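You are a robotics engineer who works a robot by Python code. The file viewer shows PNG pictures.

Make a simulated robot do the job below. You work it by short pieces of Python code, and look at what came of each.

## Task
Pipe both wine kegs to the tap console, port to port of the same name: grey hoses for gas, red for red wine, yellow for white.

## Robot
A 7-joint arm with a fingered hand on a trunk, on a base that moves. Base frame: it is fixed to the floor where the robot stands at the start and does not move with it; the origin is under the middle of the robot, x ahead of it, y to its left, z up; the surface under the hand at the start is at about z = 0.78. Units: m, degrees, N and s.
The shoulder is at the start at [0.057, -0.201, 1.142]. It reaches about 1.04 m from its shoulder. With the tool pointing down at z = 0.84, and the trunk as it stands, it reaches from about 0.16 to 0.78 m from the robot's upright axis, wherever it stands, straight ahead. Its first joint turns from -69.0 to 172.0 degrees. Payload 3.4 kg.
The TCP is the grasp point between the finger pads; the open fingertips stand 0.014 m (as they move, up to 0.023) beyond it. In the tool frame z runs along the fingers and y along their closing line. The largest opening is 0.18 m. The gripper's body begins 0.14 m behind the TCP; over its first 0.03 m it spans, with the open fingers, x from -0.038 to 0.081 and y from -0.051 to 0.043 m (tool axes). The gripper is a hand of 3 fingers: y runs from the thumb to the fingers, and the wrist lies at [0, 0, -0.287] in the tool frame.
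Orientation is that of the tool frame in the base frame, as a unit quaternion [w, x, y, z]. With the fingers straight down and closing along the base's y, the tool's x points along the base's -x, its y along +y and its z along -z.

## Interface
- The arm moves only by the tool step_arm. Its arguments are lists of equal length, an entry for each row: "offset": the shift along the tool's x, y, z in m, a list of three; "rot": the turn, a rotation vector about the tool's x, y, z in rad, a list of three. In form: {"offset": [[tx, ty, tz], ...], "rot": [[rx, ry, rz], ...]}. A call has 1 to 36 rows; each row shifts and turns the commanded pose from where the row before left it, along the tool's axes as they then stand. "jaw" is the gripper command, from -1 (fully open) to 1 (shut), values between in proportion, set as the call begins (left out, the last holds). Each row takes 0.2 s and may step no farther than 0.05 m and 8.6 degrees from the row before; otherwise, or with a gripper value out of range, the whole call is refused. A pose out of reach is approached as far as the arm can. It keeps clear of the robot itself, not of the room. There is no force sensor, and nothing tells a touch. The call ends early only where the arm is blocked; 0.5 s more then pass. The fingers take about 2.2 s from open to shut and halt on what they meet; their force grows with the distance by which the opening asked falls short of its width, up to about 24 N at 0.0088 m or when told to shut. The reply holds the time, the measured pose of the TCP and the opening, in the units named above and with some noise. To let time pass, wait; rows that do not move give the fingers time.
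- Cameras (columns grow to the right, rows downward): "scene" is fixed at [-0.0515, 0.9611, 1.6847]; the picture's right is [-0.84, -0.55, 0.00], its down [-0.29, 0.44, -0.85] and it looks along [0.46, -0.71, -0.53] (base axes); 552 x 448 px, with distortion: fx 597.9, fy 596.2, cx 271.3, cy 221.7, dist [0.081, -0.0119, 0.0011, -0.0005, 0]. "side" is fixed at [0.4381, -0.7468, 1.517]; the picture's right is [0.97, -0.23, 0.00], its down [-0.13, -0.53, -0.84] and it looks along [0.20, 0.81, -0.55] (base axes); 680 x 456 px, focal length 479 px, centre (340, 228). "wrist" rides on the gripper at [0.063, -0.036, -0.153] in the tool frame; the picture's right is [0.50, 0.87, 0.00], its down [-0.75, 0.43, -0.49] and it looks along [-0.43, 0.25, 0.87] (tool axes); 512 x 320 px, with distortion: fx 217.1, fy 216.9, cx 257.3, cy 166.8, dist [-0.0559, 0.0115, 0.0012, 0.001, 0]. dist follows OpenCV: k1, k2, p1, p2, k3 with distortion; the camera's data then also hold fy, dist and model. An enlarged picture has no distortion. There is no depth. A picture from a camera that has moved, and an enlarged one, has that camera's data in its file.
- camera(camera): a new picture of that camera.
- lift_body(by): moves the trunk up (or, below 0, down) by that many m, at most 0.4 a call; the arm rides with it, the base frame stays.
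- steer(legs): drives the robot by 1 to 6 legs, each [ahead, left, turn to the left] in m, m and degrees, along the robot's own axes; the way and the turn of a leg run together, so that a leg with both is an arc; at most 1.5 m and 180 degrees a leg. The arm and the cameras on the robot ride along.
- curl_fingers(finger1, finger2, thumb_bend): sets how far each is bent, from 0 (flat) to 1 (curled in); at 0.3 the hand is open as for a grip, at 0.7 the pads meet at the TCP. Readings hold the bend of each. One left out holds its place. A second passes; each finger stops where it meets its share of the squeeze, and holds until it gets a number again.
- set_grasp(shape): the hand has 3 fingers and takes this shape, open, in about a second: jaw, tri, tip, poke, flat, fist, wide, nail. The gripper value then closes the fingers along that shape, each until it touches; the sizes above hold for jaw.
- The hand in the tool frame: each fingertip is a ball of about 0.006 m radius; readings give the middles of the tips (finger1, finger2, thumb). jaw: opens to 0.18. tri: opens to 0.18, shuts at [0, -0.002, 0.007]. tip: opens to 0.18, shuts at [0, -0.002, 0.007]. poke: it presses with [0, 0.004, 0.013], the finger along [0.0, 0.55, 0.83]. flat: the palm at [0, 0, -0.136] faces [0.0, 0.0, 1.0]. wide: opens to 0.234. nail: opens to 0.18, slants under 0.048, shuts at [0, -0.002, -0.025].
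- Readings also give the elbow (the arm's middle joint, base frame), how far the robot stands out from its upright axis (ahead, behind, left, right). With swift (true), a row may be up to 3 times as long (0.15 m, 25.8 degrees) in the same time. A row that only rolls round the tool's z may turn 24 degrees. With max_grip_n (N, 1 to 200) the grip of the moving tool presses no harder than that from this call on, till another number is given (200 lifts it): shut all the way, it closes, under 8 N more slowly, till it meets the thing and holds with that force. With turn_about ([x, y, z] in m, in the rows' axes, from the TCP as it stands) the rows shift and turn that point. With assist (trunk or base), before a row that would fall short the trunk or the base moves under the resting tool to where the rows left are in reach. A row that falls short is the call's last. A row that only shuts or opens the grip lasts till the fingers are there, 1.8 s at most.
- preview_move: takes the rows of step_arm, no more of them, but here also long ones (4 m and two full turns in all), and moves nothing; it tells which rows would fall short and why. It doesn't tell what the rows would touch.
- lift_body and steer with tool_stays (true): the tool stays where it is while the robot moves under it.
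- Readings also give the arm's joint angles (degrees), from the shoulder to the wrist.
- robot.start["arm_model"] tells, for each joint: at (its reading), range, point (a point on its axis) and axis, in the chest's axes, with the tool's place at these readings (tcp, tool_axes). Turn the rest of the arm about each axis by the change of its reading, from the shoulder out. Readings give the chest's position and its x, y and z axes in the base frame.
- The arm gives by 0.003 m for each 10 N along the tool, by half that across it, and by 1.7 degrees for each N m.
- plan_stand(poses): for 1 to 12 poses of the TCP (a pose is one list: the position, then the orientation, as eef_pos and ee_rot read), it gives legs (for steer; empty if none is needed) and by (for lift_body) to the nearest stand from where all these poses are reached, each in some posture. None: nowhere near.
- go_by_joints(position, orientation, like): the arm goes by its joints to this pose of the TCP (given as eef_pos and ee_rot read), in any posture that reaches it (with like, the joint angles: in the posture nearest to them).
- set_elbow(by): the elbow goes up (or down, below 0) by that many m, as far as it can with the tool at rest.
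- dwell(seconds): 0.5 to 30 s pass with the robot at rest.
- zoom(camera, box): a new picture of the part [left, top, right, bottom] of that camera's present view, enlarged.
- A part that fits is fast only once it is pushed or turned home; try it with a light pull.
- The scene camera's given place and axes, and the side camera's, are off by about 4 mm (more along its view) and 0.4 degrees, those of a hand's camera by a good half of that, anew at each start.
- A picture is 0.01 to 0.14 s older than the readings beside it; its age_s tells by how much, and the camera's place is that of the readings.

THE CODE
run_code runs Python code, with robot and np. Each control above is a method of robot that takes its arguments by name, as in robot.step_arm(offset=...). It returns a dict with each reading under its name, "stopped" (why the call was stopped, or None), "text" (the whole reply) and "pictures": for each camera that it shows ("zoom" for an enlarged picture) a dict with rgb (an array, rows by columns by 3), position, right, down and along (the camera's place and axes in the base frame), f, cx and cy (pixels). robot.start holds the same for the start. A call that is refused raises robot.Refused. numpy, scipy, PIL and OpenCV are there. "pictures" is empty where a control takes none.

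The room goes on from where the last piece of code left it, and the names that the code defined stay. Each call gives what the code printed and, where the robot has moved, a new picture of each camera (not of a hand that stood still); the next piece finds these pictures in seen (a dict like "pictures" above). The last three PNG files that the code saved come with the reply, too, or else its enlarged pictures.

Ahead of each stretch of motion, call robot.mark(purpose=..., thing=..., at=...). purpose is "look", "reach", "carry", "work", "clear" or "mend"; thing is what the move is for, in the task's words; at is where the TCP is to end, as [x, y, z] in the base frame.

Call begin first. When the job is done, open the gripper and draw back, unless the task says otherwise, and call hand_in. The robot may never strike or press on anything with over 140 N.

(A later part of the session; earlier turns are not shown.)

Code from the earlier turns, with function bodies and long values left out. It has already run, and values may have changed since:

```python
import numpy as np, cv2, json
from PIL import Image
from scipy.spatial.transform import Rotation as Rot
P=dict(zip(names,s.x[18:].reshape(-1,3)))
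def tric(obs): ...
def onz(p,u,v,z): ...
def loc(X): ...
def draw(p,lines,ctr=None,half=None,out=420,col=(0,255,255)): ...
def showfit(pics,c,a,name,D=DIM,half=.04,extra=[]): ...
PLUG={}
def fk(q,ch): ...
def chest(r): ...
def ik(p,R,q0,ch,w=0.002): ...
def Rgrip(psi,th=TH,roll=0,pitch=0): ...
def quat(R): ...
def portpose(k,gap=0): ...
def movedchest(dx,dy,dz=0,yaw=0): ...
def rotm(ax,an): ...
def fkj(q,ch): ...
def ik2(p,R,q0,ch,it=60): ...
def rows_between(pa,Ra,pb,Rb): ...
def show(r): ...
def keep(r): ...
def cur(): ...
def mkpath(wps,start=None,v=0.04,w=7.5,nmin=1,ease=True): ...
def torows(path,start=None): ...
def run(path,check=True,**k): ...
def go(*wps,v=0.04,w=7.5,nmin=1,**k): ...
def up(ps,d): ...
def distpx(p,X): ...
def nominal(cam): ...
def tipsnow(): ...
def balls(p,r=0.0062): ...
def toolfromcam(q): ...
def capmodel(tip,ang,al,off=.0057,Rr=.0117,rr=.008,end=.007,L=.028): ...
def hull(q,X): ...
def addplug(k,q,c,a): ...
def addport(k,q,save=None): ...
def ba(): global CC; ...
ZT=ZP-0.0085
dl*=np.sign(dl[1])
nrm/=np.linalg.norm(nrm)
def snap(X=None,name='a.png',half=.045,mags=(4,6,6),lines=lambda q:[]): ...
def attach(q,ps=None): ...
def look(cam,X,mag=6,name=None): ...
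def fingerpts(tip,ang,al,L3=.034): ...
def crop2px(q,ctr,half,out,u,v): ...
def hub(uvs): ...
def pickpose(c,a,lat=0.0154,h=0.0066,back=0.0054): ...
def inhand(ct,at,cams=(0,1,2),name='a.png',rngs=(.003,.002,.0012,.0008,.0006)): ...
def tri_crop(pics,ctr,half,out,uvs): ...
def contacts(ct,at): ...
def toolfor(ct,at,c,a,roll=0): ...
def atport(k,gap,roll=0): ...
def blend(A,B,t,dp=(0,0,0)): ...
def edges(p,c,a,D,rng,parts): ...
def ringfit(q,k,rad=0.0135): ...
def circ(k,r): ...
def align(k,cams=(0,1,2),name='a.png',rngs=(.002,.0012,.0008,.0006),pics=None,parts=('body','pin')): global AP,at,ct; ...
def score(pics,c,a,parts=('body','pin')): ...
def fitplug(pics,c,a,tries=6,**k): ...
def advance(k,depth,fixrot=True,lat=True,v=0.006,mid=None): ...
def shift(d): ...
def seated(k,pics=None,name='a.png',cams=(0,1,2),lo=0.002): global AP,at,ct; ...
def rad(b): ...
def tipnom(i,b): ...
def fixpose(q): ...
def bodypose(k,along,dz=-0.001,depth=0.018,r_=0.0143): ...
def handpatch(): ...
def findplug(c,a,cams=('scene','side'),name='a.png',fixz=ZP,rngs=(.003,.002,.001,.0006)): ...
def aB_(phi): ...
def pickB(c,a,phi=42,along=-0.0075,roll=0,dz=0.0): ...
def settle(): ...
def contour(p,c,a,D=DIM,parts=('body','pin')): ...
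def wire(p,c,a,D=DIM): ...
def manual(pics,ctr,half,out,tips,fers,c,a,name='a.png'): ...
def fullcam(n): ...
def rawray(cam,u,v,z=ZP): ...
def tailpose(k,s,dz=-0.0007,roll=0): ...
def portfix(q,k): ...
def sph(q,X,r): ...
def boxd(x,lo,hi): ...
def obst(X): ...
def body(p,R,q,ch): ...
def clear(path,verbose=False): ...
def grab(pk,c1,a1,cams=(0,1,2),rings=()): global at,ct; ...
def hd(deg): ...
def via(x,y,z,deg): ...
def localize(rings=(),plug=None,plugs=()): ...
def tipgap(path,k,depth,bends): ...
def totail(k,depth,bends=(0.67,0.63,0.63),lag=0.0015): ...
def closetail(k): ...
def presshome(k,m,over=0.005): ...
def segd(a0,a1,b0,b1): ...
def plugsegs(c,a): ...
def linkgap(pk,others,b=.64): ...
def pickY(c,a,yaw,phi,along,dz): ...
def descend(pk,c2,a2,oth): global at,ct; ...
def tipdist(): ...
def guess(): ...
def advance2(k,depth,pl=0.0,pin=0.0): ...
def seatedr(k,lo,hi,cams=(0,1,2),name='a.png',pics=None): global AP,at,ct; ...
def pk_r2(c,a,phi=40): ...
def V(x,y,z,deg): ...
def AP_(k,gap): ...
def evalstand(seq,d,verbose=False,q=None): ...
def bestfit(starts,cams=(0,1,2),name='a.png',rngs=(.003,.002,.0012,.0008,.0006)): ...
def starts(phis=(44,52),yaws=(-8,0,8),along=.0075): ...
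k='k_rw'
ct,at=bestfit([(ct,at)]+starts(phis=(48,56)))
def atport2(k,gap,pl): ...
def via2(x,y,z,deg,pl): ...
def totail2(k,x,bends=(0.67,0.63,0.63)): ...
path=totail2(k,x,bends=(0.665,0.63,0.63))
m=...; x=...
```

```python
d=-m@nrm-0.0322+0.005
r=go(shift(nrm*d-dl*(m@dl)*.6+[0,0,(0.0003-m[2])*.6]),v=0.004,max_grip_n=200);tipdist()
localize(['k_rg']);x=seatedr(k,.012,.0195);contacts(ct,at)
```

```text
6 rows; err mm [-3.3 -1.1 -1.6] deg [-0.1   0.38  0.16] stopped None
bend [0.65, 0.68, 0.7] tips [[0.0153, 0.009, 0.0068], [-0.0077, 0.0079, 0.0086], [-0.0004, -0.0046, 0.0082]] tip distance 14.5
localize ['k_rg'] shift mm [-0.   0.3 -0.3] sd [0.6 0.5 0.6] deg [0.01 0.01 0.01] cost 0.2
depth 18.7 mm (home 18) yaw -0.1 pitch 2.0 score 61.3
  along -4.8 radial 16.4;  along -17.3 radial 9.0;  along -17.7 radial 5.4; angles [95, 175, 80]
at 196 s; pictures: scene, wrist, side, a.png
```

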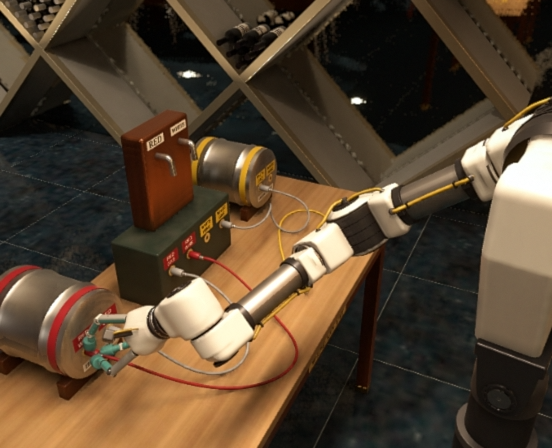

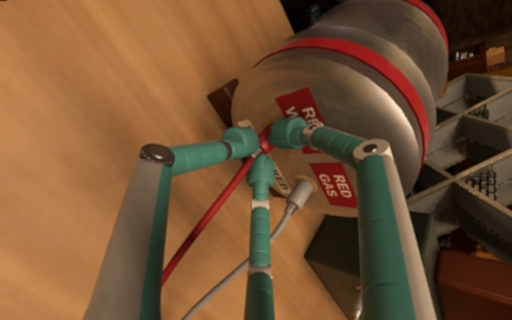

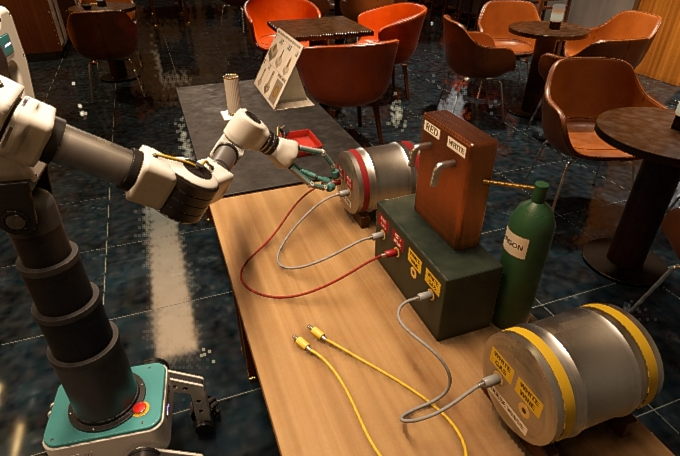

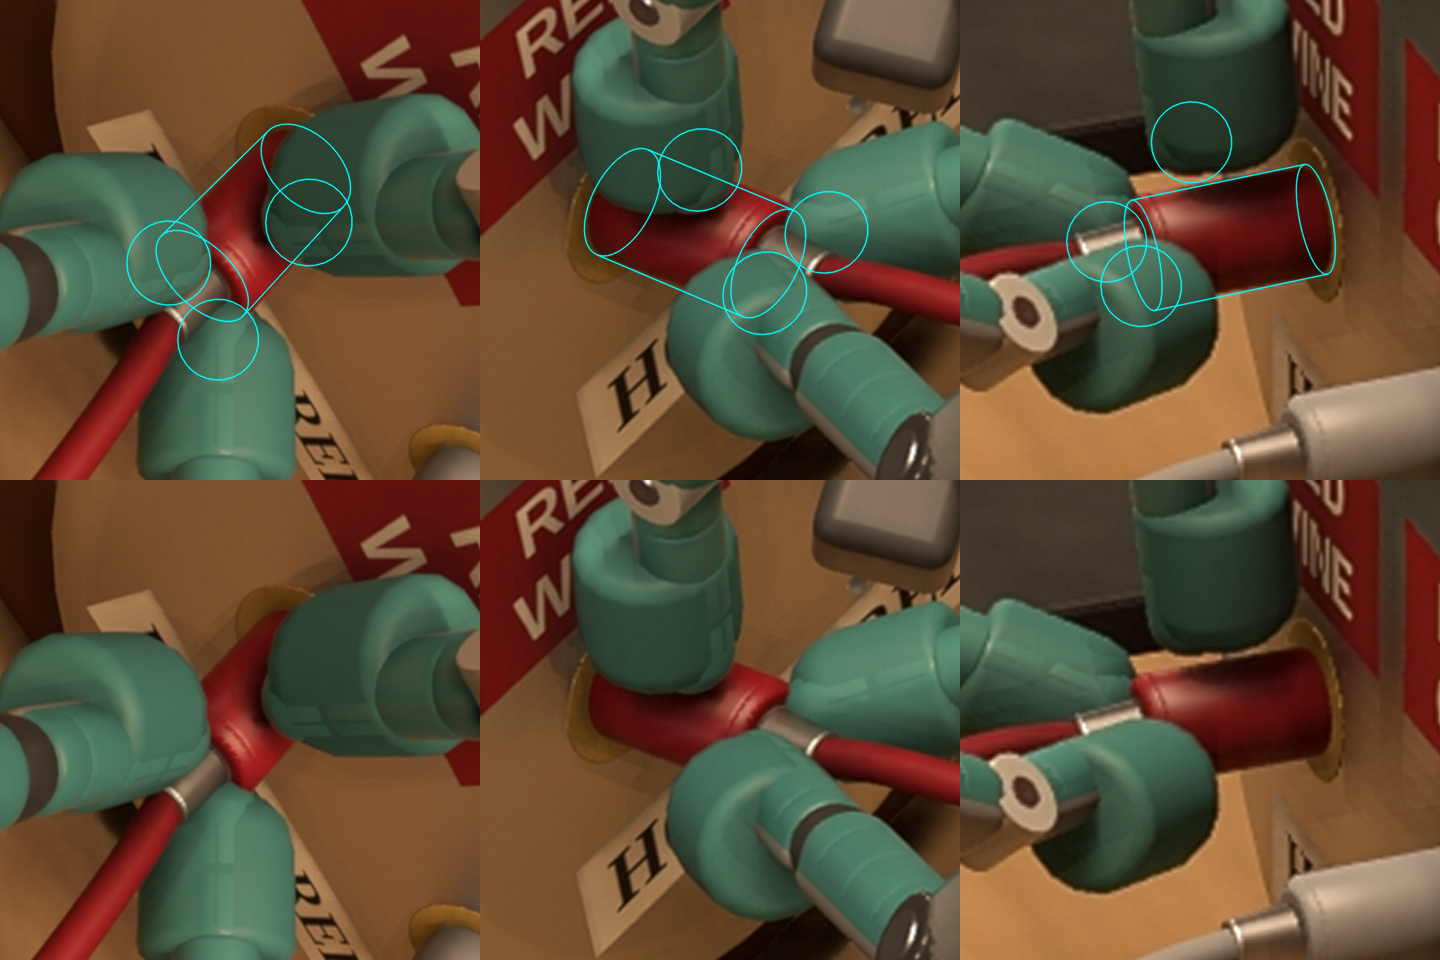

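```python
go(shift(-nrm*0.007),v=0.005,max_grip_n=10);tipdist()
robot.mark(purpose='clear',thing='red wine hose plug at red keg RED WINE',at=[float(v) for v in cur()[0]])
keep(robot.curl_fingers(finger1=0.65,finger2=0.635,thumb_bend=0.635))
localize(['k_rg']);x=seatedr(k,.013,.0195)
for n in('y1','y2'):
    PLUG[n]=findplug(*PLUG[n],name='b.png' if n=='y1' else 'c.png',cams=('side',))
```

```text
2 rows; err mm [8.  0.3 1.8] deg [ 0.02 -0.39 -0.09] stopped None
bend [0.65, 0.67, 0.7] tips [[0.0153, 0.009, 0.0068], [-0.0091, 0.0057, 0.0085], [-0.0004, -0.0073, 0.0078]] tip distance 15.7
localize ['k_rg'] shift mm [-0.   0.5 -0.4] sd [0.6 0.5 0.6] deg [0.02 0.01 0.01] cost 0.3
depth 18.6 mm (home 18) yaw -0.1 pitch -0.6 score 99.4
plug [ 0.5574 -0.0462  0.7897] moved [-0.1  0.   0.1] heading 120.6 pitch 0.0 res 0.032 [64]
plug [ 0.5223 -0.0672  0.7897] moved [-0.  -0.2  0.1] heading 120.9 pitch 0.0 res 0.026 [64]
at 198 s; pictures: scene, wrist, side, a.png, b.png, c.png
```

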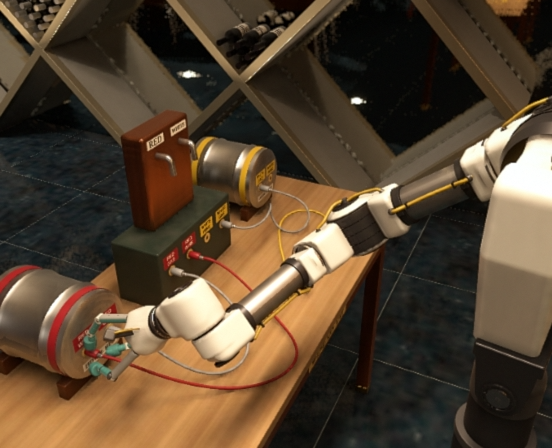

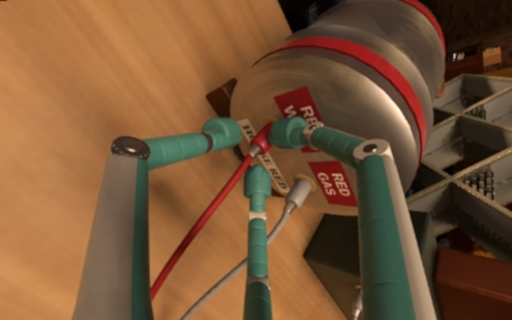

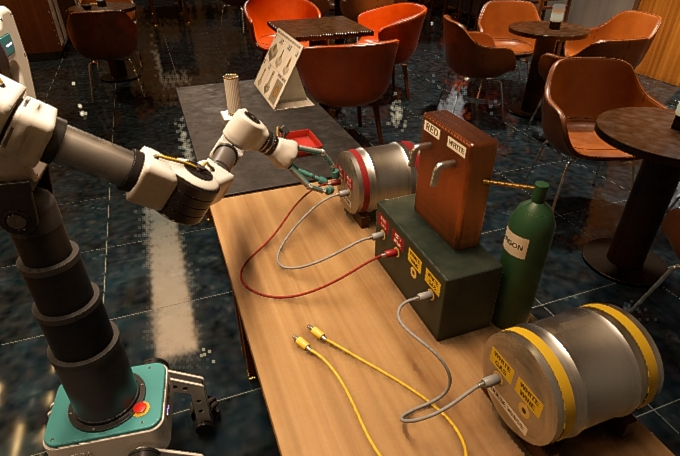

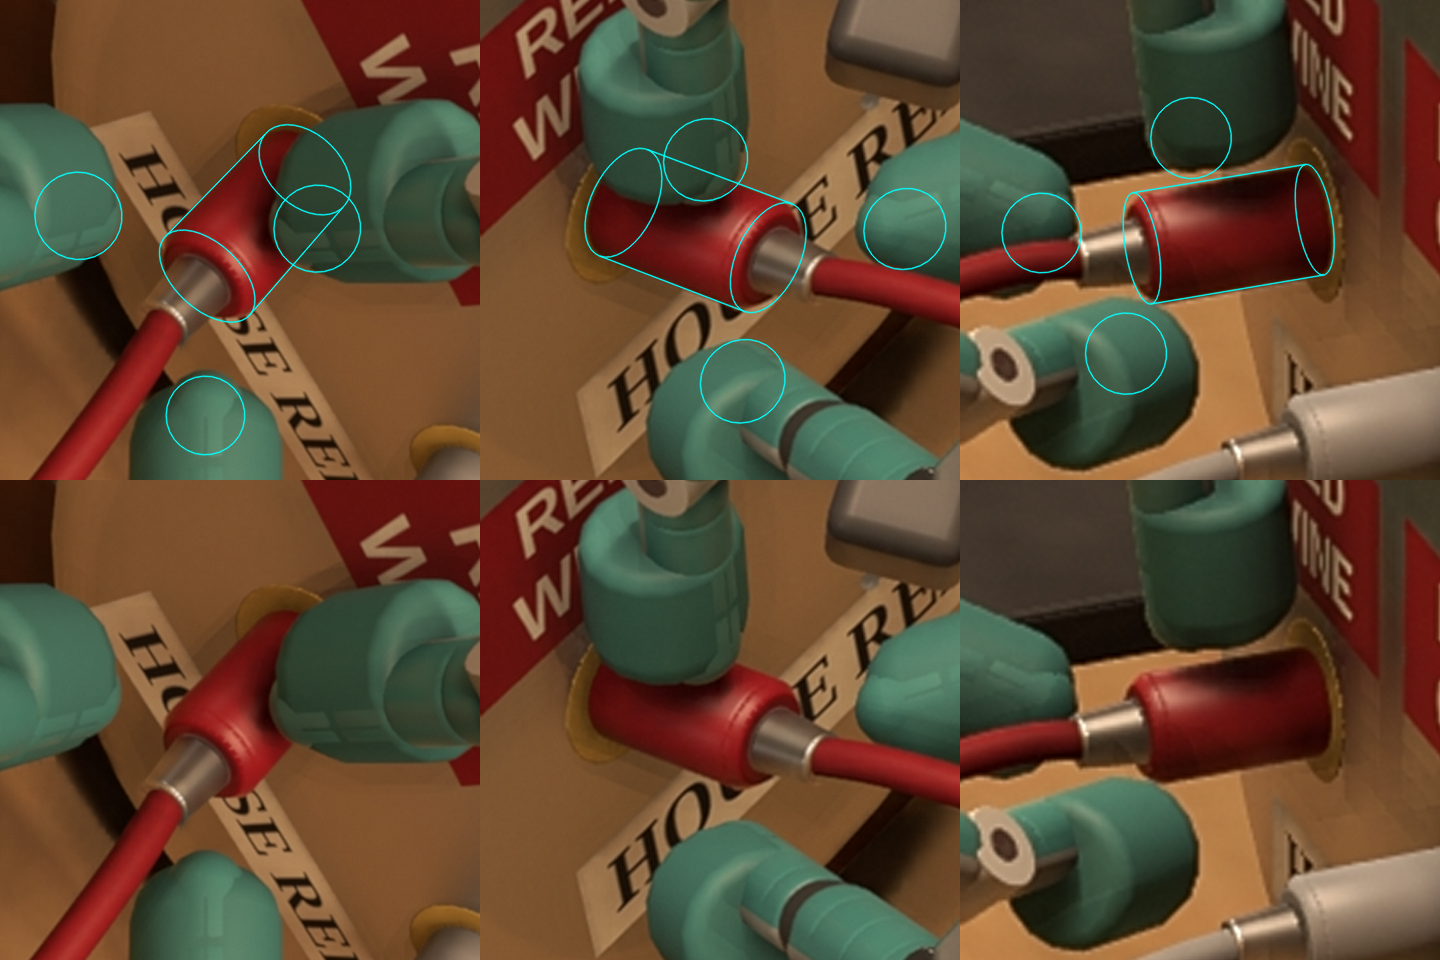

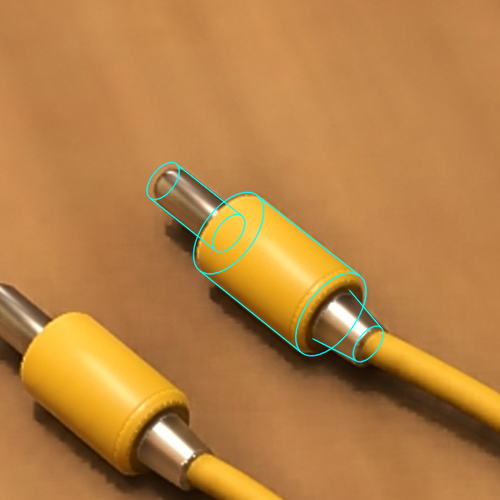

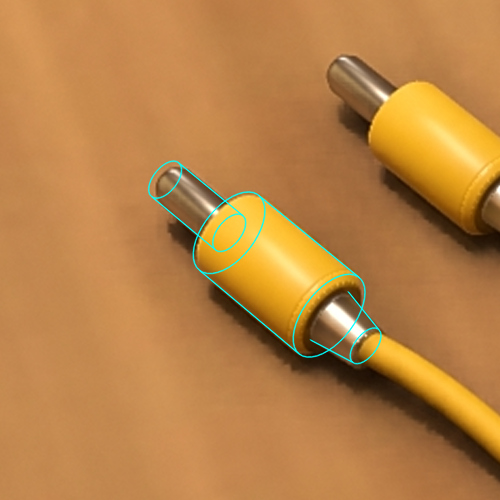

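```python
X=np.array([.66,-.25,.81])
qa=look('scene',X,4);qb=look('side',X+[0,.0,0],2.4)
Image.fromarray(qa['rgb']).resize((qa['rgb'].shape[1]*2,qa['rgb'].shape[0]*2),Image.LANCZOS).save('a.png')
Image.fromarray(qb['rgb']).resize((qb['rgb'].shape[1]*2,qb['rgb'].shape[0]*2),Image.LANCZOS).save('b.png')
print(qa['rgb'].shape,qb['rgb'].shape)
print('table corner',rawray('scene',403,203,ZT),rawray('scene',300,178,ZT))
```

```text
(449, 552, 3) (456, 680, 3)
table corner [ 0.4865 -0.5959  0.7812] [ 0.8371 -0.5691  0.7812]
at 198 s; pictures: a.png, b.png
```

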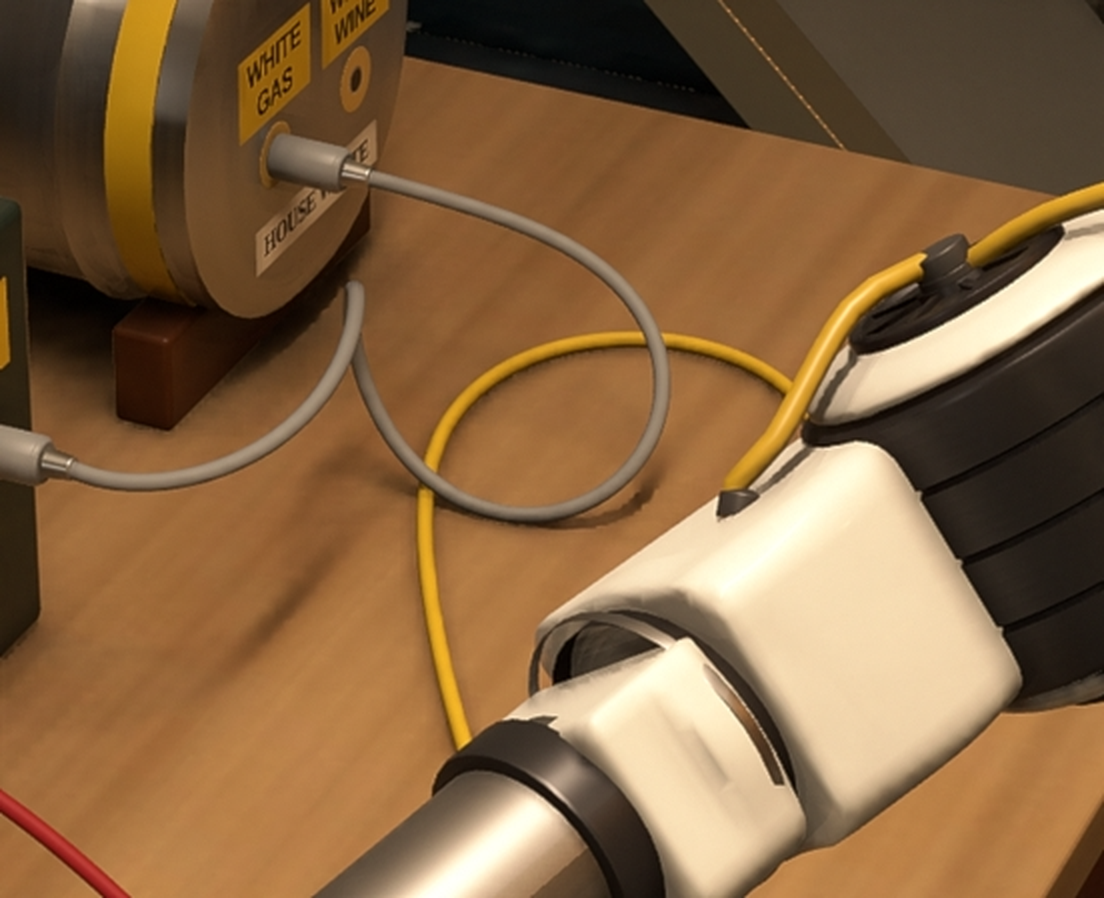

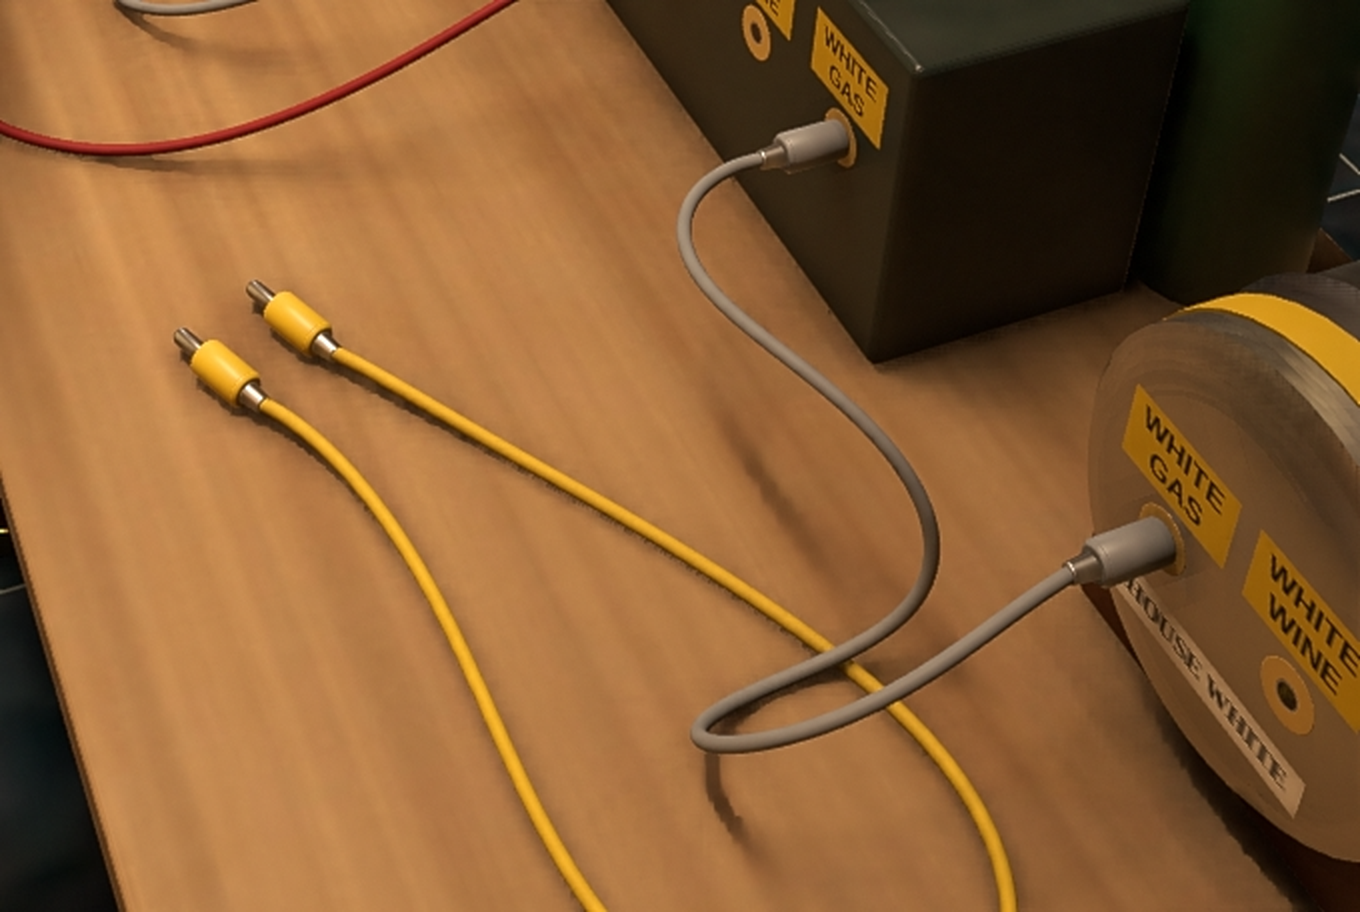

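```python
from scipy.interpolate import CubicSpline
def dens(pl,n=400):
    pl=np.array(pl,float);s=np.r_[0,np.cumsum(np.linalg.norm(np.diff(pl,axis=0),axis=1))];return CubicSpline(s,pl)(np.linspace(0,s[-1],n))
def qray(q,u,v):
    d=q['along']+(u-q['cx'])/q['f']*q['right']+(v-q['cy'])/q['f']*q['down'];return q['position'],d/np.linalg.norm(d)
def qplane(q,u,v,z): o,d=qray(q,u,v);return o+d*(z-o[2])/d[2]
A1=dens([(72,465),(130,481),(200,470),(280,432),(330,380),(353,320),(355,290)],200);A2=dens([(355,290),(360,360),(385,425),(425,475),(480,508),(540,515),(600,495),(645,450),(660,385),(645,320),(590,262),(510,220),(440,196),(372,177)],400)
GA=np.vstack([A1,A2])/2
GB=dens([(762,157),(715,174),(688,212),(690,265),(735,315),(800,370),(870,430),(920,495),(931,555),(905,610),(850,650),(780,683),(720,712),(698,736),(730,746),(800,732),(880,700),(960,650),(1020,607),(1070,572)],600)/2
# monotone matching by ray distance
ra=[qray(qa,*u) for u in GA[::3]];rb=[qray(qb,*u) for u in GB[::3]]
Da=np.array([d for o,d in ra]);Db=np.array([d for o,d in rb]);w0=ra[0][0]-rb[0][0]
N_=np.cross(Da[:,None],Db[None]);D=np.abs(N_@w0)/np.linalg.norm(N_,axis=2)
Cc=np.full(D.shape,1e9);Cc[0,0]=0;bk={}
for i in range(len(Da)):
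    for j in range(len(Db)):
        if i or j:
            o=min((Cc[i-di,j-dj]+(0 if di and dj else 2e-7),(i-di,j-dj)) for di,dj in((1,0),(0,1),(1,1)) if i>=di and j>=dj);Cc[i,j]=o[0]+D[i,j]**2;bk[i,j]=o[1]
ij=(len(Da)-1,len(Db)-1);G=[]
while ij!=(0,0):
    t=np.linalg.lstsq(np.c_[Da[ij[0]],-Db[ij[1]]],-w0,rcond=None)[0];G.append((ra[0][0]+Da[ij[0]]*t[0]+rb[0][0]+Db[ij[1]]*t[1])/2);ij=bk[ij]
G=np.array(G[::-1]);from scipy.ndimage import gaussian_filter1d as gf
G=gf(G,4,axis=0,mode='nearest');print('grey length',np.linalg.norm(np.diff(G,axis=0),axis=1).sum());print(G[::12].round(3))
z=ZT+.003
Y1=[qplane(qb,u/2,v/2,z) for u,v in[(338,355),(450,420),(600,503),(750,595),(860,676),(950,768),(995,840)]]
Y2=[qplane(qa,u/2,v/2,z) for u,v in[(470,393),(540,353),(620,338),(700,346),(785,383)]]
Y3=[qplane(qb,u/2,v/2,z) for u,v in[(598,908),(530,800),(480,690),(430,585),(370,497),(315,440),(266,405)]]
print(np.round(Y1,3));print(np.round(Y2,3));print(np.round(Y3,3))
```

```text
grey length 0.5339971587935655
[[ 0.742 -0.082  0.877]
 [ 0.724 -0.089  0.877]
 [ 0.709 -0.106  0.879]
 [ 0.699 -0.128  0.883]
 [ 0.698 -0.153  0.886]
 [ 0.708 -0.183  0.885]
 [ 0.721 -0.208  0.882]
 [ 0.735 -0.23   0.875]
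 [ 0.747 -0.248  0.86 ]
 [ 0.75  -0.257  0.83 ]
 [ 0.738 -0.258  0.803]
 [ 0.714 -0.258  0.788]
 [ 0.687 -0.262  0.785]
 [ 0.663 -0.276  0.794]
 [ 0.654 -0.294  0.812]
 [ 0.662 -0.312  0.833]
 [ 0.681 -0.321  0.849]
 [ 0.704 -0.322  0.859]
 [ 0.728 -0.317  0.866]
 [ 0.753 -0.31   0.872]]
[[ 0.571 -0.063  0.784]
 [ 0.609 -0.109  0.784]
 [ 0.657 -0.165  0.784]
 [ 0.7   -0.22   0.784]
 [ 0.727 -0.264  0.784]
 [ 0.743 -0.307  0.784]
 [ 0.747 -0.336  0.784]]
[[ 0.746 -0.324  0.784]
 [ 0.74  -0.363  0.784]
 [ 0.72  -0.389  0.784]
 [ 0.692 -0.4    0.784]
 [ 0.652 -0.394  0.784]]
[[ 0.605 -0.329  0.784]
 [ 0.594 -0.285  0.784]
 [ 0.588 -0.237  0.784]
 [ 0.582 -0.188  0.784]
 [ 0.568 -0.141  0.784]
 [ 0.553 -0.107  0.784]
 [ 0.536 -0.083  0.784]]
at 198 s; pictures: none, as the robot has not moved
```

```python
X=np.array([.58,.22,.83])
qa2=look('scene',X,2.2);qb2=look('side',X,3)
Image.fromarray(qa2['rgb']).resize((qa2['rgb'].shape[1]*2,qa2['rgb'].shape[0]*2),Image.LANCZOS).save('a.png')
Image.fromarray(qb2['rgb']).resize((qb2['rgb'].shape[1]*2,qb2['rgb'].shape[0]*2),Image.LANCZOS).save('b.png')
```

```text
at 198 s; pictures: a.png, b.png
```

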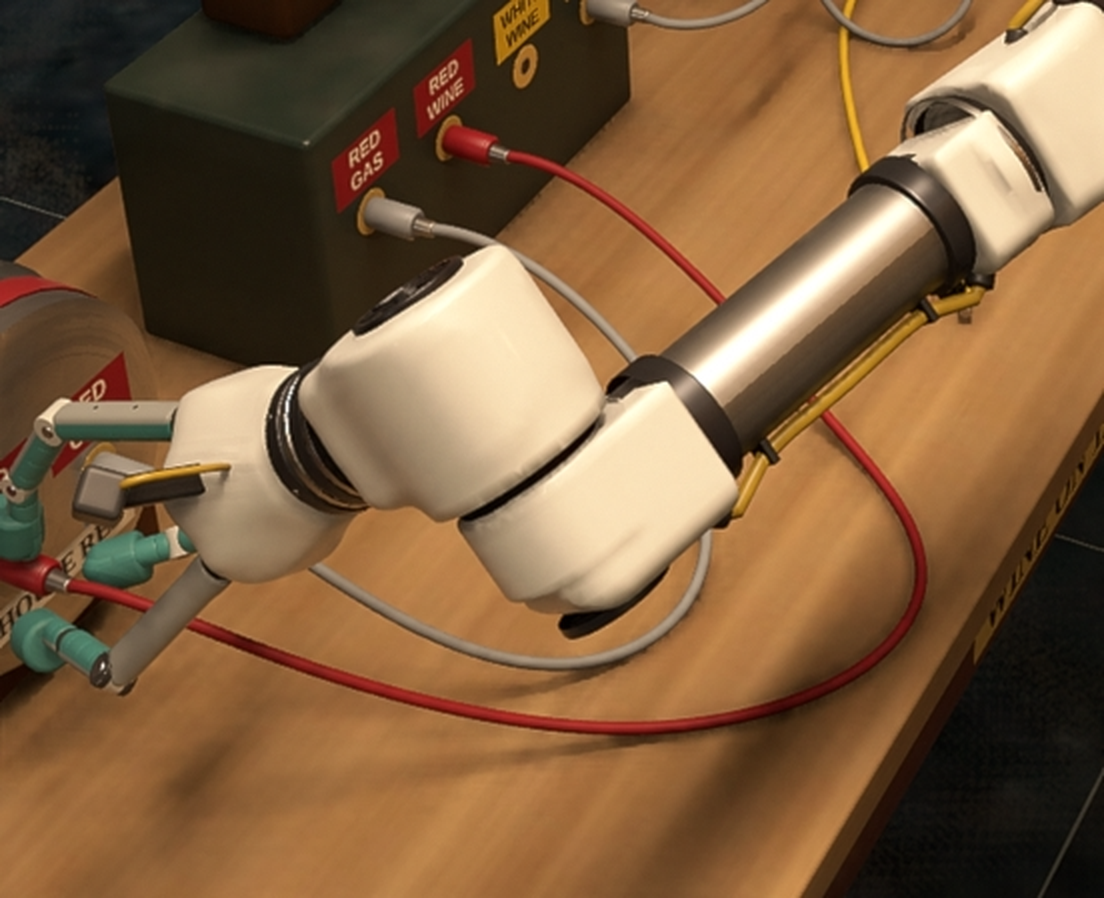

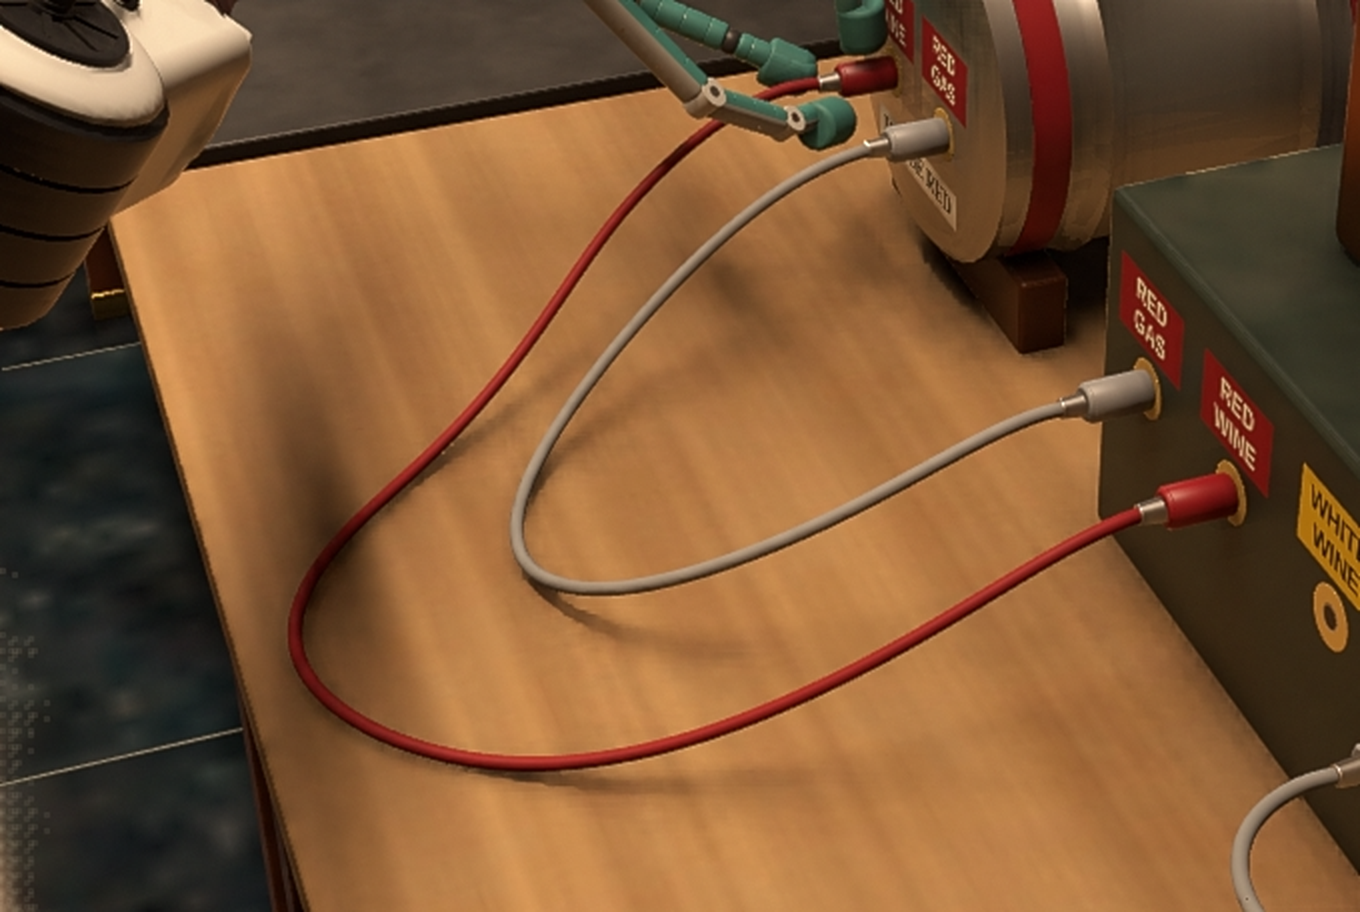

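```python
from PIL import ImageDraw
def resamp(pl,l):
    d=dens(pl,2000);s=np.r_[0,np.cumsum(np.linalg.norm(np.diff(d,axis=0),axis=1))];n=int(round(s[-1]/l));u=np.linspace(0,s[-1],n+1)
    return np.array([np.interp(u,s,d[:,i]) for i in range(3)]).T
c1,a1=PLUG['y1'];c2_,a2_=PLUG['y2'];zz=ZT+.003
yp=[c1,c1-a1*.02]+Y1[1:6]+Y2[1:]+[np.array([.622,-.368,zz])]+Y3[:-1]+[c2_-a2_*.02,c2_,c2_+a2_*.02]
yp=[np.array([p_[0],p_[1],zz]) for p_ in yp]
Y0=resamp(yp,.02);print('yellow nodes',len(Y0))
G0=resamp(np.vstack([P['c_wg']-nrm*.015,G[4:-4:6],P['k_wg']-nrm*.035,P['k_wg']-nrm*.015]),.02)
def bend(x,kb):
    d2=x[:-2]-2*x[1:-1]+x[2:];f=np.zeros_like(x);f[:-2]-=d2;f[1:-1]+=2*d2;f[2:]-=d2;return f*kb
def stretch(x,v,l0,ks):
    e=np.diff(x,axis=0);L=np.linalg.norm(e,axis=1);t=e/L[:,None];T=ks*(L-l0)+60*np.sum(np.diff(v,axis=0)*t,1);f=np.zeros_like(x);f[:-1]+=t*T[:,None];f[1:]-=t*T[:,None];return f,T
def simrod(Ys,poses,dtrow=.2,EI=8e-4,mu=.8,hold=.6,fixend=None,Gs=None,extra=3):
    dt=.0007;x=Ys.copy();v=np.zeros_like(x);g=(G0 if Gs is None else Gs).copy();gv=np.zeros_like(g)
    l0=np.linalg.norm(np.diff(Y0,axis=0),axis=1);lg=np.linalg.norm(np.diff(G0,axis=0),axis=1);kb=EI*9.81/.02**4;fg0=bend(G0,kb)
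    ms=np.ones(len(x));
    if fixend is None: ms[-2]=extra*2;ms[-1]=extra*.5
    cs=np.array([p_[0] for p_ in poses]);as_=np.array([p_[1] for p_ in poses]);T=(len(poses)-1)*dtrow;out=[];Fm=0
    for it in range(int((T+hold)/dt)):
        t=min(it*dt/dtrow,len(poses)-1-1e-9);i=int(t);f_=t-i;c=cs[i]*(1-f_)+cs[i+1]*f_;a=as_[i]*(1-f_)+as_[i+1]*f_;a=a/np.linalg.norm(a)
        x[0]=c;x[1]=c-a*l0[0];v[:2]=0
        if fixend is not None: x[-2:]=fixend;v[-2:]=0
        fs,Tn=stretch(x,v,l0,6e5);f=bend(x,kb)+bend(v,kb*.0006)+fs;f[:,2]-=9.81*ms
        fg=bend(g,kb)-fg0+bend(gv,kb*.0006)+stretch(g,gv,lg,6e5)[0];fg[:,2]-=9.81*np.clip((g[:,2]-G0[:,2])/.002,0,1)*(G0[:,2]<zz+.012)*2
        if it%20==0:
            Dm=np.linalg.norm((x[:-1]+x[1:])[:,None]/2-(g[:-1]+g[1:])[None]/2,axis=2);I,J=np.nonzero(Dm<.035)
        if len(I):
            p1=x[I];d1=x[I+1]-p1;p2=g[J];d2=g[J+1]-p2;r=p1-p2;A=(d1*d1).sum(1);E=(d2*d2).sum(1);F=(d2*r).sum(1);C_=(d1*r).sum(1);B=(d1*d2).sum(1)
            s=np.clip((B*F-C_*E)/(A*E-B*B+1e-14),0,1);u=np.clip((B*s+F)/E,0,1);s=np.clip((B*u-C_)/A,0,1);dd=r+d1*s[:,None]-d2*u[:,None];L=np.linalg.norm(dd,axis=1)+1e-9
            pen=np.clip(.006-L,0,1);nn=dd/L[:,None];rv=v[I]*(1-s)[:,None]+v[I+1]*s[:,None]-gv[J];rv-=nn*(rv*nn).sum(1)[:,None]
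            fc=(nn-mu*.6*rv/(np.linalg.norm(rv,axis=1)[:,None]+.02))*(pen*1e5)[:,None]
            np.add.at(f,I,fc*(1-s)[:,None]);np.add.at(f,I+1,fc*s[:,None]);np.add.at(fg,J,-fc*(1-u)[:,None]);np.add.at(fg,J+1,-fc*u[:,None])
        v+=dt*(f/ms[:,None]-6*v);gv+=dt*(fg-8*gv);gv[:2]=0;gv[-2:]=0
        dloc=(x-P['c_ww'])@nrm;ont=(dloc>-.36)&(x[:,1]>-.59)&(x[:,2]>zz-.01)
        need=(zz-x[:,2])/dt;hit=ont&(v[:,2]<need);dv=np.where(hit,np.minimum(need,.3)-v[:,2],0).clip(0);v[:,2]+=dv
        sp=np.linalg.norm(v[:,:2],axis=1)+1e-12;v[:,:2]*=np.clip(1-mu*dv/sp,0,1)[:,None]
        gv[:,2]=np.maximum(gv[:,2],(zz-.001-g[:,2])/dt*.2)
        x+=dt*v;g+=dt*gv
        if it%int(.2/dt)==0: out.append((x.copy(),g.copy()))
    out.append((x.copy(),g.copy()));return out
def plot(frames,S=330):
    ims=[]
    for x,g in frames:
        im=Image.new('RGB',(S,S),(40,30,20));d=ImageDraw.Draw(im);T=lambda p_:((.08-p_[1])/.7*S,(.95-p_[0])/.7*S)
        for off in(0,-.36): d.line([T(P['c_ww']+nrm*off+dl*.2),T(P['c_ww']+nrm*off-dl*.58)],fill=(120,120,120))
        for kk in('c_ww','k_ww'): u,v=T(P[kk]);d.ellipse([u-3,v-3,u+3,v+3],fill='orange')
        sg=[((a[2]+b[2])/2,a,b,col) for z_,col in((x,(240,200,0)),(g,(190,190,190))) for a,b in zip(z_[:-1],z_[1:])]
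        for h,a,b,col in sorted(sg,key=lambda s:s[0]):
            w=int(2+max(h-ZT,0)*25);d.line([T(a),T(b)],fill=(40,30,20),width=w+3);d.line([T(a),T(b)],fill=col if h>ZT-.005 else (255,0,0),width=w)
        ims.append(np.array(im))
    return np.hstack(ims)
def plugpath(wps,v=.025,w=6):
    W=[(np.array(p_[:3],float),Rot.from_euler('ZY',[p_[3],-(p_[4] if len(p_)>4 else 0)],degrees=True).as_matrix()) for p_ in wps]
    return [(p_,R_[:,0]) for p_,R_ in [W[0]]+mkpath(W[1:],start=W[0],v=v,w=w)]
s0=(c1[0],c1[1],zz,120.6);e0=tuple(P['k_ww']-nrm*.044)+(7.3,)
cands={'west low':[s0,(.555,-.05,.83,115),(.56,-.15,.87,70),(.60,-.30,.88,25),(.69,-.385,.88,7),e0],
'west high':[s0,(.555,-.05,.84,115),(.57,-.12,.97,80,10),(.62,-.27,1.0,35,10),(.71,-.38,.93,7),e0],
'over high':[s0,(.56,-.05,.85,115),(.60,-.10,1.0,80,10),(.68,-.24,1.02,40,10),(.73,-.36,.94,7),e0]}
import time;rows=[];RES={}
for n,w in cands.items():
    t0=time.time();o=simrod(Y0,plugpath(w));RES[n]=o;print(n,len(o),round(time.time()-t0,1),'grey moved',np.abs(o[-1][1]-G0).max().round(3),'max',max(np.abs(f[1]-G0).max() for f in o).round(3))
    rows.append(plot([o[int(i)] for i in np.linspace(2,len(o)-1,6)],300))
Image.fromarray(np.vstack(rows)).save('a.png')
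```

```text
yellow nodes 44
west low 32 7.4 grey moved 0.013 max 0.013
west high 33 6.1 grey moved 0.022 max 0.027
over high 33 5.8 grey moved 0.013 max 0.016
at 198 s; pictures: a.png
```

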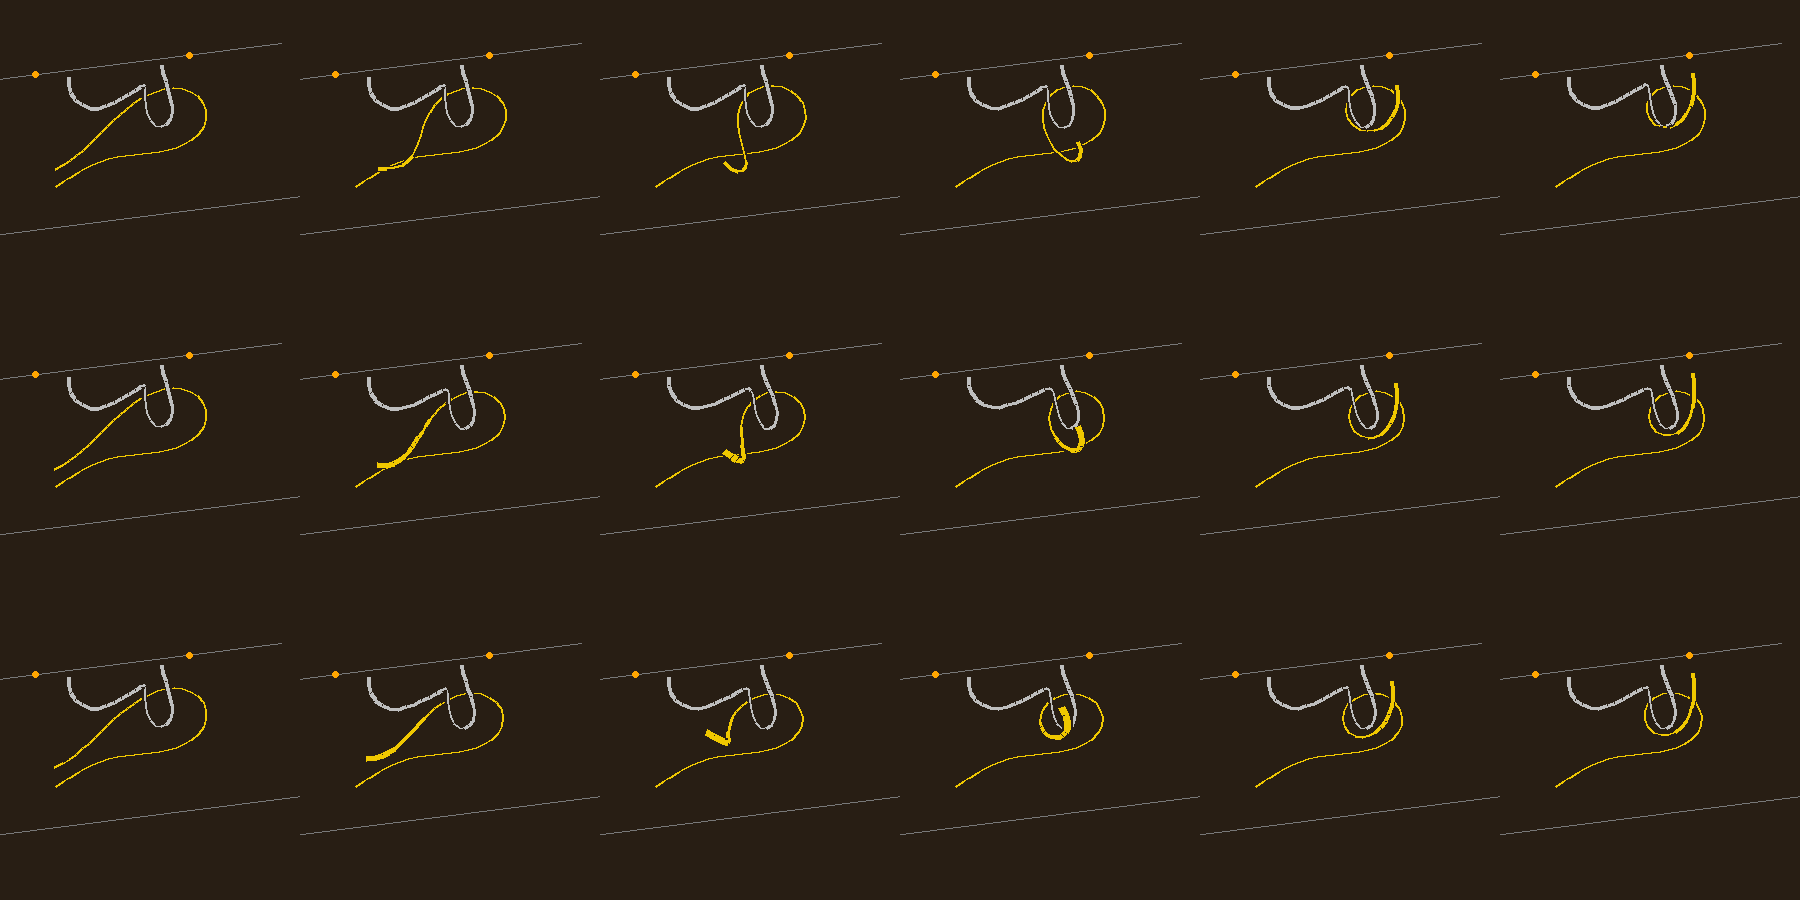

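```python
def ptrans(x,u):
    e=np.diff(x,axis=0);t=e/np.linalg.norm(e,axis=1)[:,None]
    for i in range(len(t)-1):
        b=t[i]+t[i+1];u=u-b*(2*(u@t[i+1])/(b@b))
    return u,t[-1]
def simrod(Ys,poses,dtrow=.2,EI=8e-4,mu=.8,hold=.6,fixend=None,Gs=None,extra=3,th0=0.,thmax=2.0,GJ=.7):
    dt=.0007;x=Ys.copy();v=np.zeros_like(x);g=(G0 if Gs is None else Gs).copy();gv=np.zeros_like(g)
    l0=np.full(len(x)-1,np.linalg.norm(np.diff(Y0,axis=0),axis=1).mean());lg=np.linalg.norm(np.diff(G0,axis=0),axis=1);kb=EI*9.81/.02**4;fg0=bend(G0,kb)
    ms=np.ones(len(x));
    if fixend is None: ms[-2]=extra*2;ms[-1]=extra*.5
    cs=np.array([p_[0] for p_ in poses]);as_=np.array([p_[1] for p_ in poses]);T=(len(poses)-1)*dtrow;out=[];th=th0;uo=None;info=[]
    for it in range(int((T+hold)/dt)):
        t=min(it*dt/dtrow,len(poses)-1-1e-9);i=int(t);f_=t-i;c=cs[i]*(1-f_)+cs[i+1]*f_;a=as_[i]*(1-f_)+as_[i+1]*f_;a=a/np.linalg.norm(a)
        x[0]=c;x[1]=c-a*l0[0];v[:2]=0
        if fixend is not None: x[-2:]=fixend;v[-2:]=0
        fs,Tn=stretch(x,v,l0,6e5);f=bend(x,kb)+bend(v,kb*.0006)+fs;f[:,2]-=9.81*ms
        if it%10==0:
            u0=np.array([0,0,1.])-a*a[2];u,te=ptrans(x,u0/np.linalg.norm(u0))
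            if uo is not None:
                uo=uo-te*(uo@te);th-=np.arctan2(np.cross(uo,u)@te,uo@u)
                if fixend is None: th=np.clip(th,-thmax,thmax)
            uo=u
        e=np.diff(x,axis=0);kbv=2*np.cross(e[:-1],e[1:])/(l0[0]**2+(e[:-1]*e[1:]).sum(1))[:,None];M=-GJ*EI*9.81/.02*th/.8/(2*l0[0])
        f[:-2]+=M*kbv;f[2:]-=M*kbv
        fg=bend(g,kb)-fg0+bend(gv,kb*.0006)+stretch(g,gv,lg,6e5)[0];fg[:,2]-=9.81*np.clip((g[:,2]-G0[:,2])/.002,0,1)*(G0[:,2]<zz+.012)*2
        if it%20==0:
            Dm=np.linalg.norm((x[:-1]+x[1:])[:,None]/2-(g[:-1]+g[1:])[None]/2,axis=2);I,J=np.nonzero(Dm<.028)
        if len(I):
            p1=x[I];d1=x[I+1]-p1;p2=g[J];d2=g[J+1]-p2;r=p1-p2;A=(d1*d1).sum(1);E=(d2*d2).sum(1);F=(d2*r).sum(1);C_=(d1*r).sum(1);B=(d1*d2).sum(1)
            s=np.clip((B*F-C_*E)/(A*E-B*B+1e-14),0,1);u_=np.clip((B*s+F)/E,0,1);s=np.clip((B*u_-C_)/A,0,1);dd=r+d1*s[:,None]-d2*u_[:,None];L=np.linalg.norm(dd,axis=1)+1e-9
            pen=np.clip(.006-L,0,1)
            if pen.any():
                nn=dd/L[:,None];rv=v[I]*(1-s)[:,None]+v[I+1]*s[:,None]-gv[J];rv-=nn*(rv*nn).sum(1)[:,None]
                fc=(nn-mu*.6*rv/(np.linalg.norm(rv,axis=1)[:,None]+.02))*(pen*1e5)[:,None]
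                np.add.at(f,I,fc*(1-s)[:,None]);np.add.at(f,I+1,fc*s[:,None]);np.add.at(fg,J,-fc*(1-u_)[:,None]);np.add.at(fg,J+1,-fc*u_[:,None])
        Fh=f[:2].sum(0)
        v+=dt*(f/ms[:,None]-6*v);gv+=dt*(fg-8*gv);gv[:2]=0;gv[-2:]=0
        dloc=(x-P['c_ww'])@nrm;ont=(dloc>-.36)&(x[:,1]>-.59)&(x[:,2]>zz-.01)
        need=(zz-x[:,2])/dt;hit=ont&(v[:,2]<need);dv=np.where(hit,np.minimum(need,.3)-v[:,2],0).clip(0);v[:,2]+=dv
        sp=np.linalg.norm(v[:,:2],axis=1)+1e-12;v[:,:2]*=np.clip(1-mu*dv/sp,0,1)[:,None]
        gv[:,2]=np.maximum(gv[:,2],(zz-.001-g[:,2])/dt*.2)
        x+=dt*v;g+=dt*gv
        if it%int(.2/dt)==0: out.append((x.copy(),g.copy(),th,np.linalg.norm(Fh)/9.81*.02,np.linalg.norm(np.cross(x[1]-x[0],x[2]-x[1]))/.02**3))
    out.append((x.copy(),g.copy(),th,0,0));return out
_plot=plot
def strip(o,n=6,S=300,i0=2): return _plot([o[int(i)][:2] for i in np.linspace(i0,len(o)-1,n)],S)
def rep(n,o): print(n,len(o),'twist',np.degrees(o[-1][2]).round(0),'max force (m of hose)',max(f[3] for f in o).round(2),'max curv',max(f[4] for f in o).round(0),'end curv',o[-2][4].round(0),'grey moved',np.abs(o[-1][1]-G0).max().round(3),max(np.abs(f[1]-G0).max() for f in o).round(3))
Yr=Y0[::-1][1:].copy();Yr=np.vstack([Yr,Y0[0]+a1*.02])
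s2=(Yr[0][0],Yr[0][1],zz,120.9);ec=tuple(P['c_ww']-nrm*.044)+(7.3,)
rows=[]
cB={'B west':[s2,(.52,-.075,.83,115),(.50,-.2,.88,75),(.53,-.37,.89,35),(.66,-.41,.885,10),e0],
'B high':[s2,(.52,-.075,.84,115),(.53,-.18,.97,80,5),(.58,-.38,1.0,35,5),(.70,-.42,.93,10),e0]}
for n,w in cB.items():
    o=simrod(Yr,plugpath(w));RES[n]=o;rep(n,o);rows.append(strip(o))
o=simrod(Y0,plugpath([s0,(.55,-.035,.83,110),(.57,-.005,.875,65),(.65,-.015,.885,20),ec]));RES['F1']=o;rep('F1',o);rows.append(strip(o))
Image.fromarray(np.vstack(rows)).save('a.png')
```

```text
B west 33 twist 72.0 max force (m of hose) 0.65 max curv 17.0 end curv 16.0 grey moved 0.0 0.0
B high 35 twist -67.0 max force (m of hose) 0.65 max curv 16.0 end curv 3.0 grey moved 0.0 0.0
F1 27 twist -44.0 max force (m of hose) 0.4 max curv 22.0 end curv 19.0 grey moved 0.005 0.006
at 198 s; pictures: a.png
```

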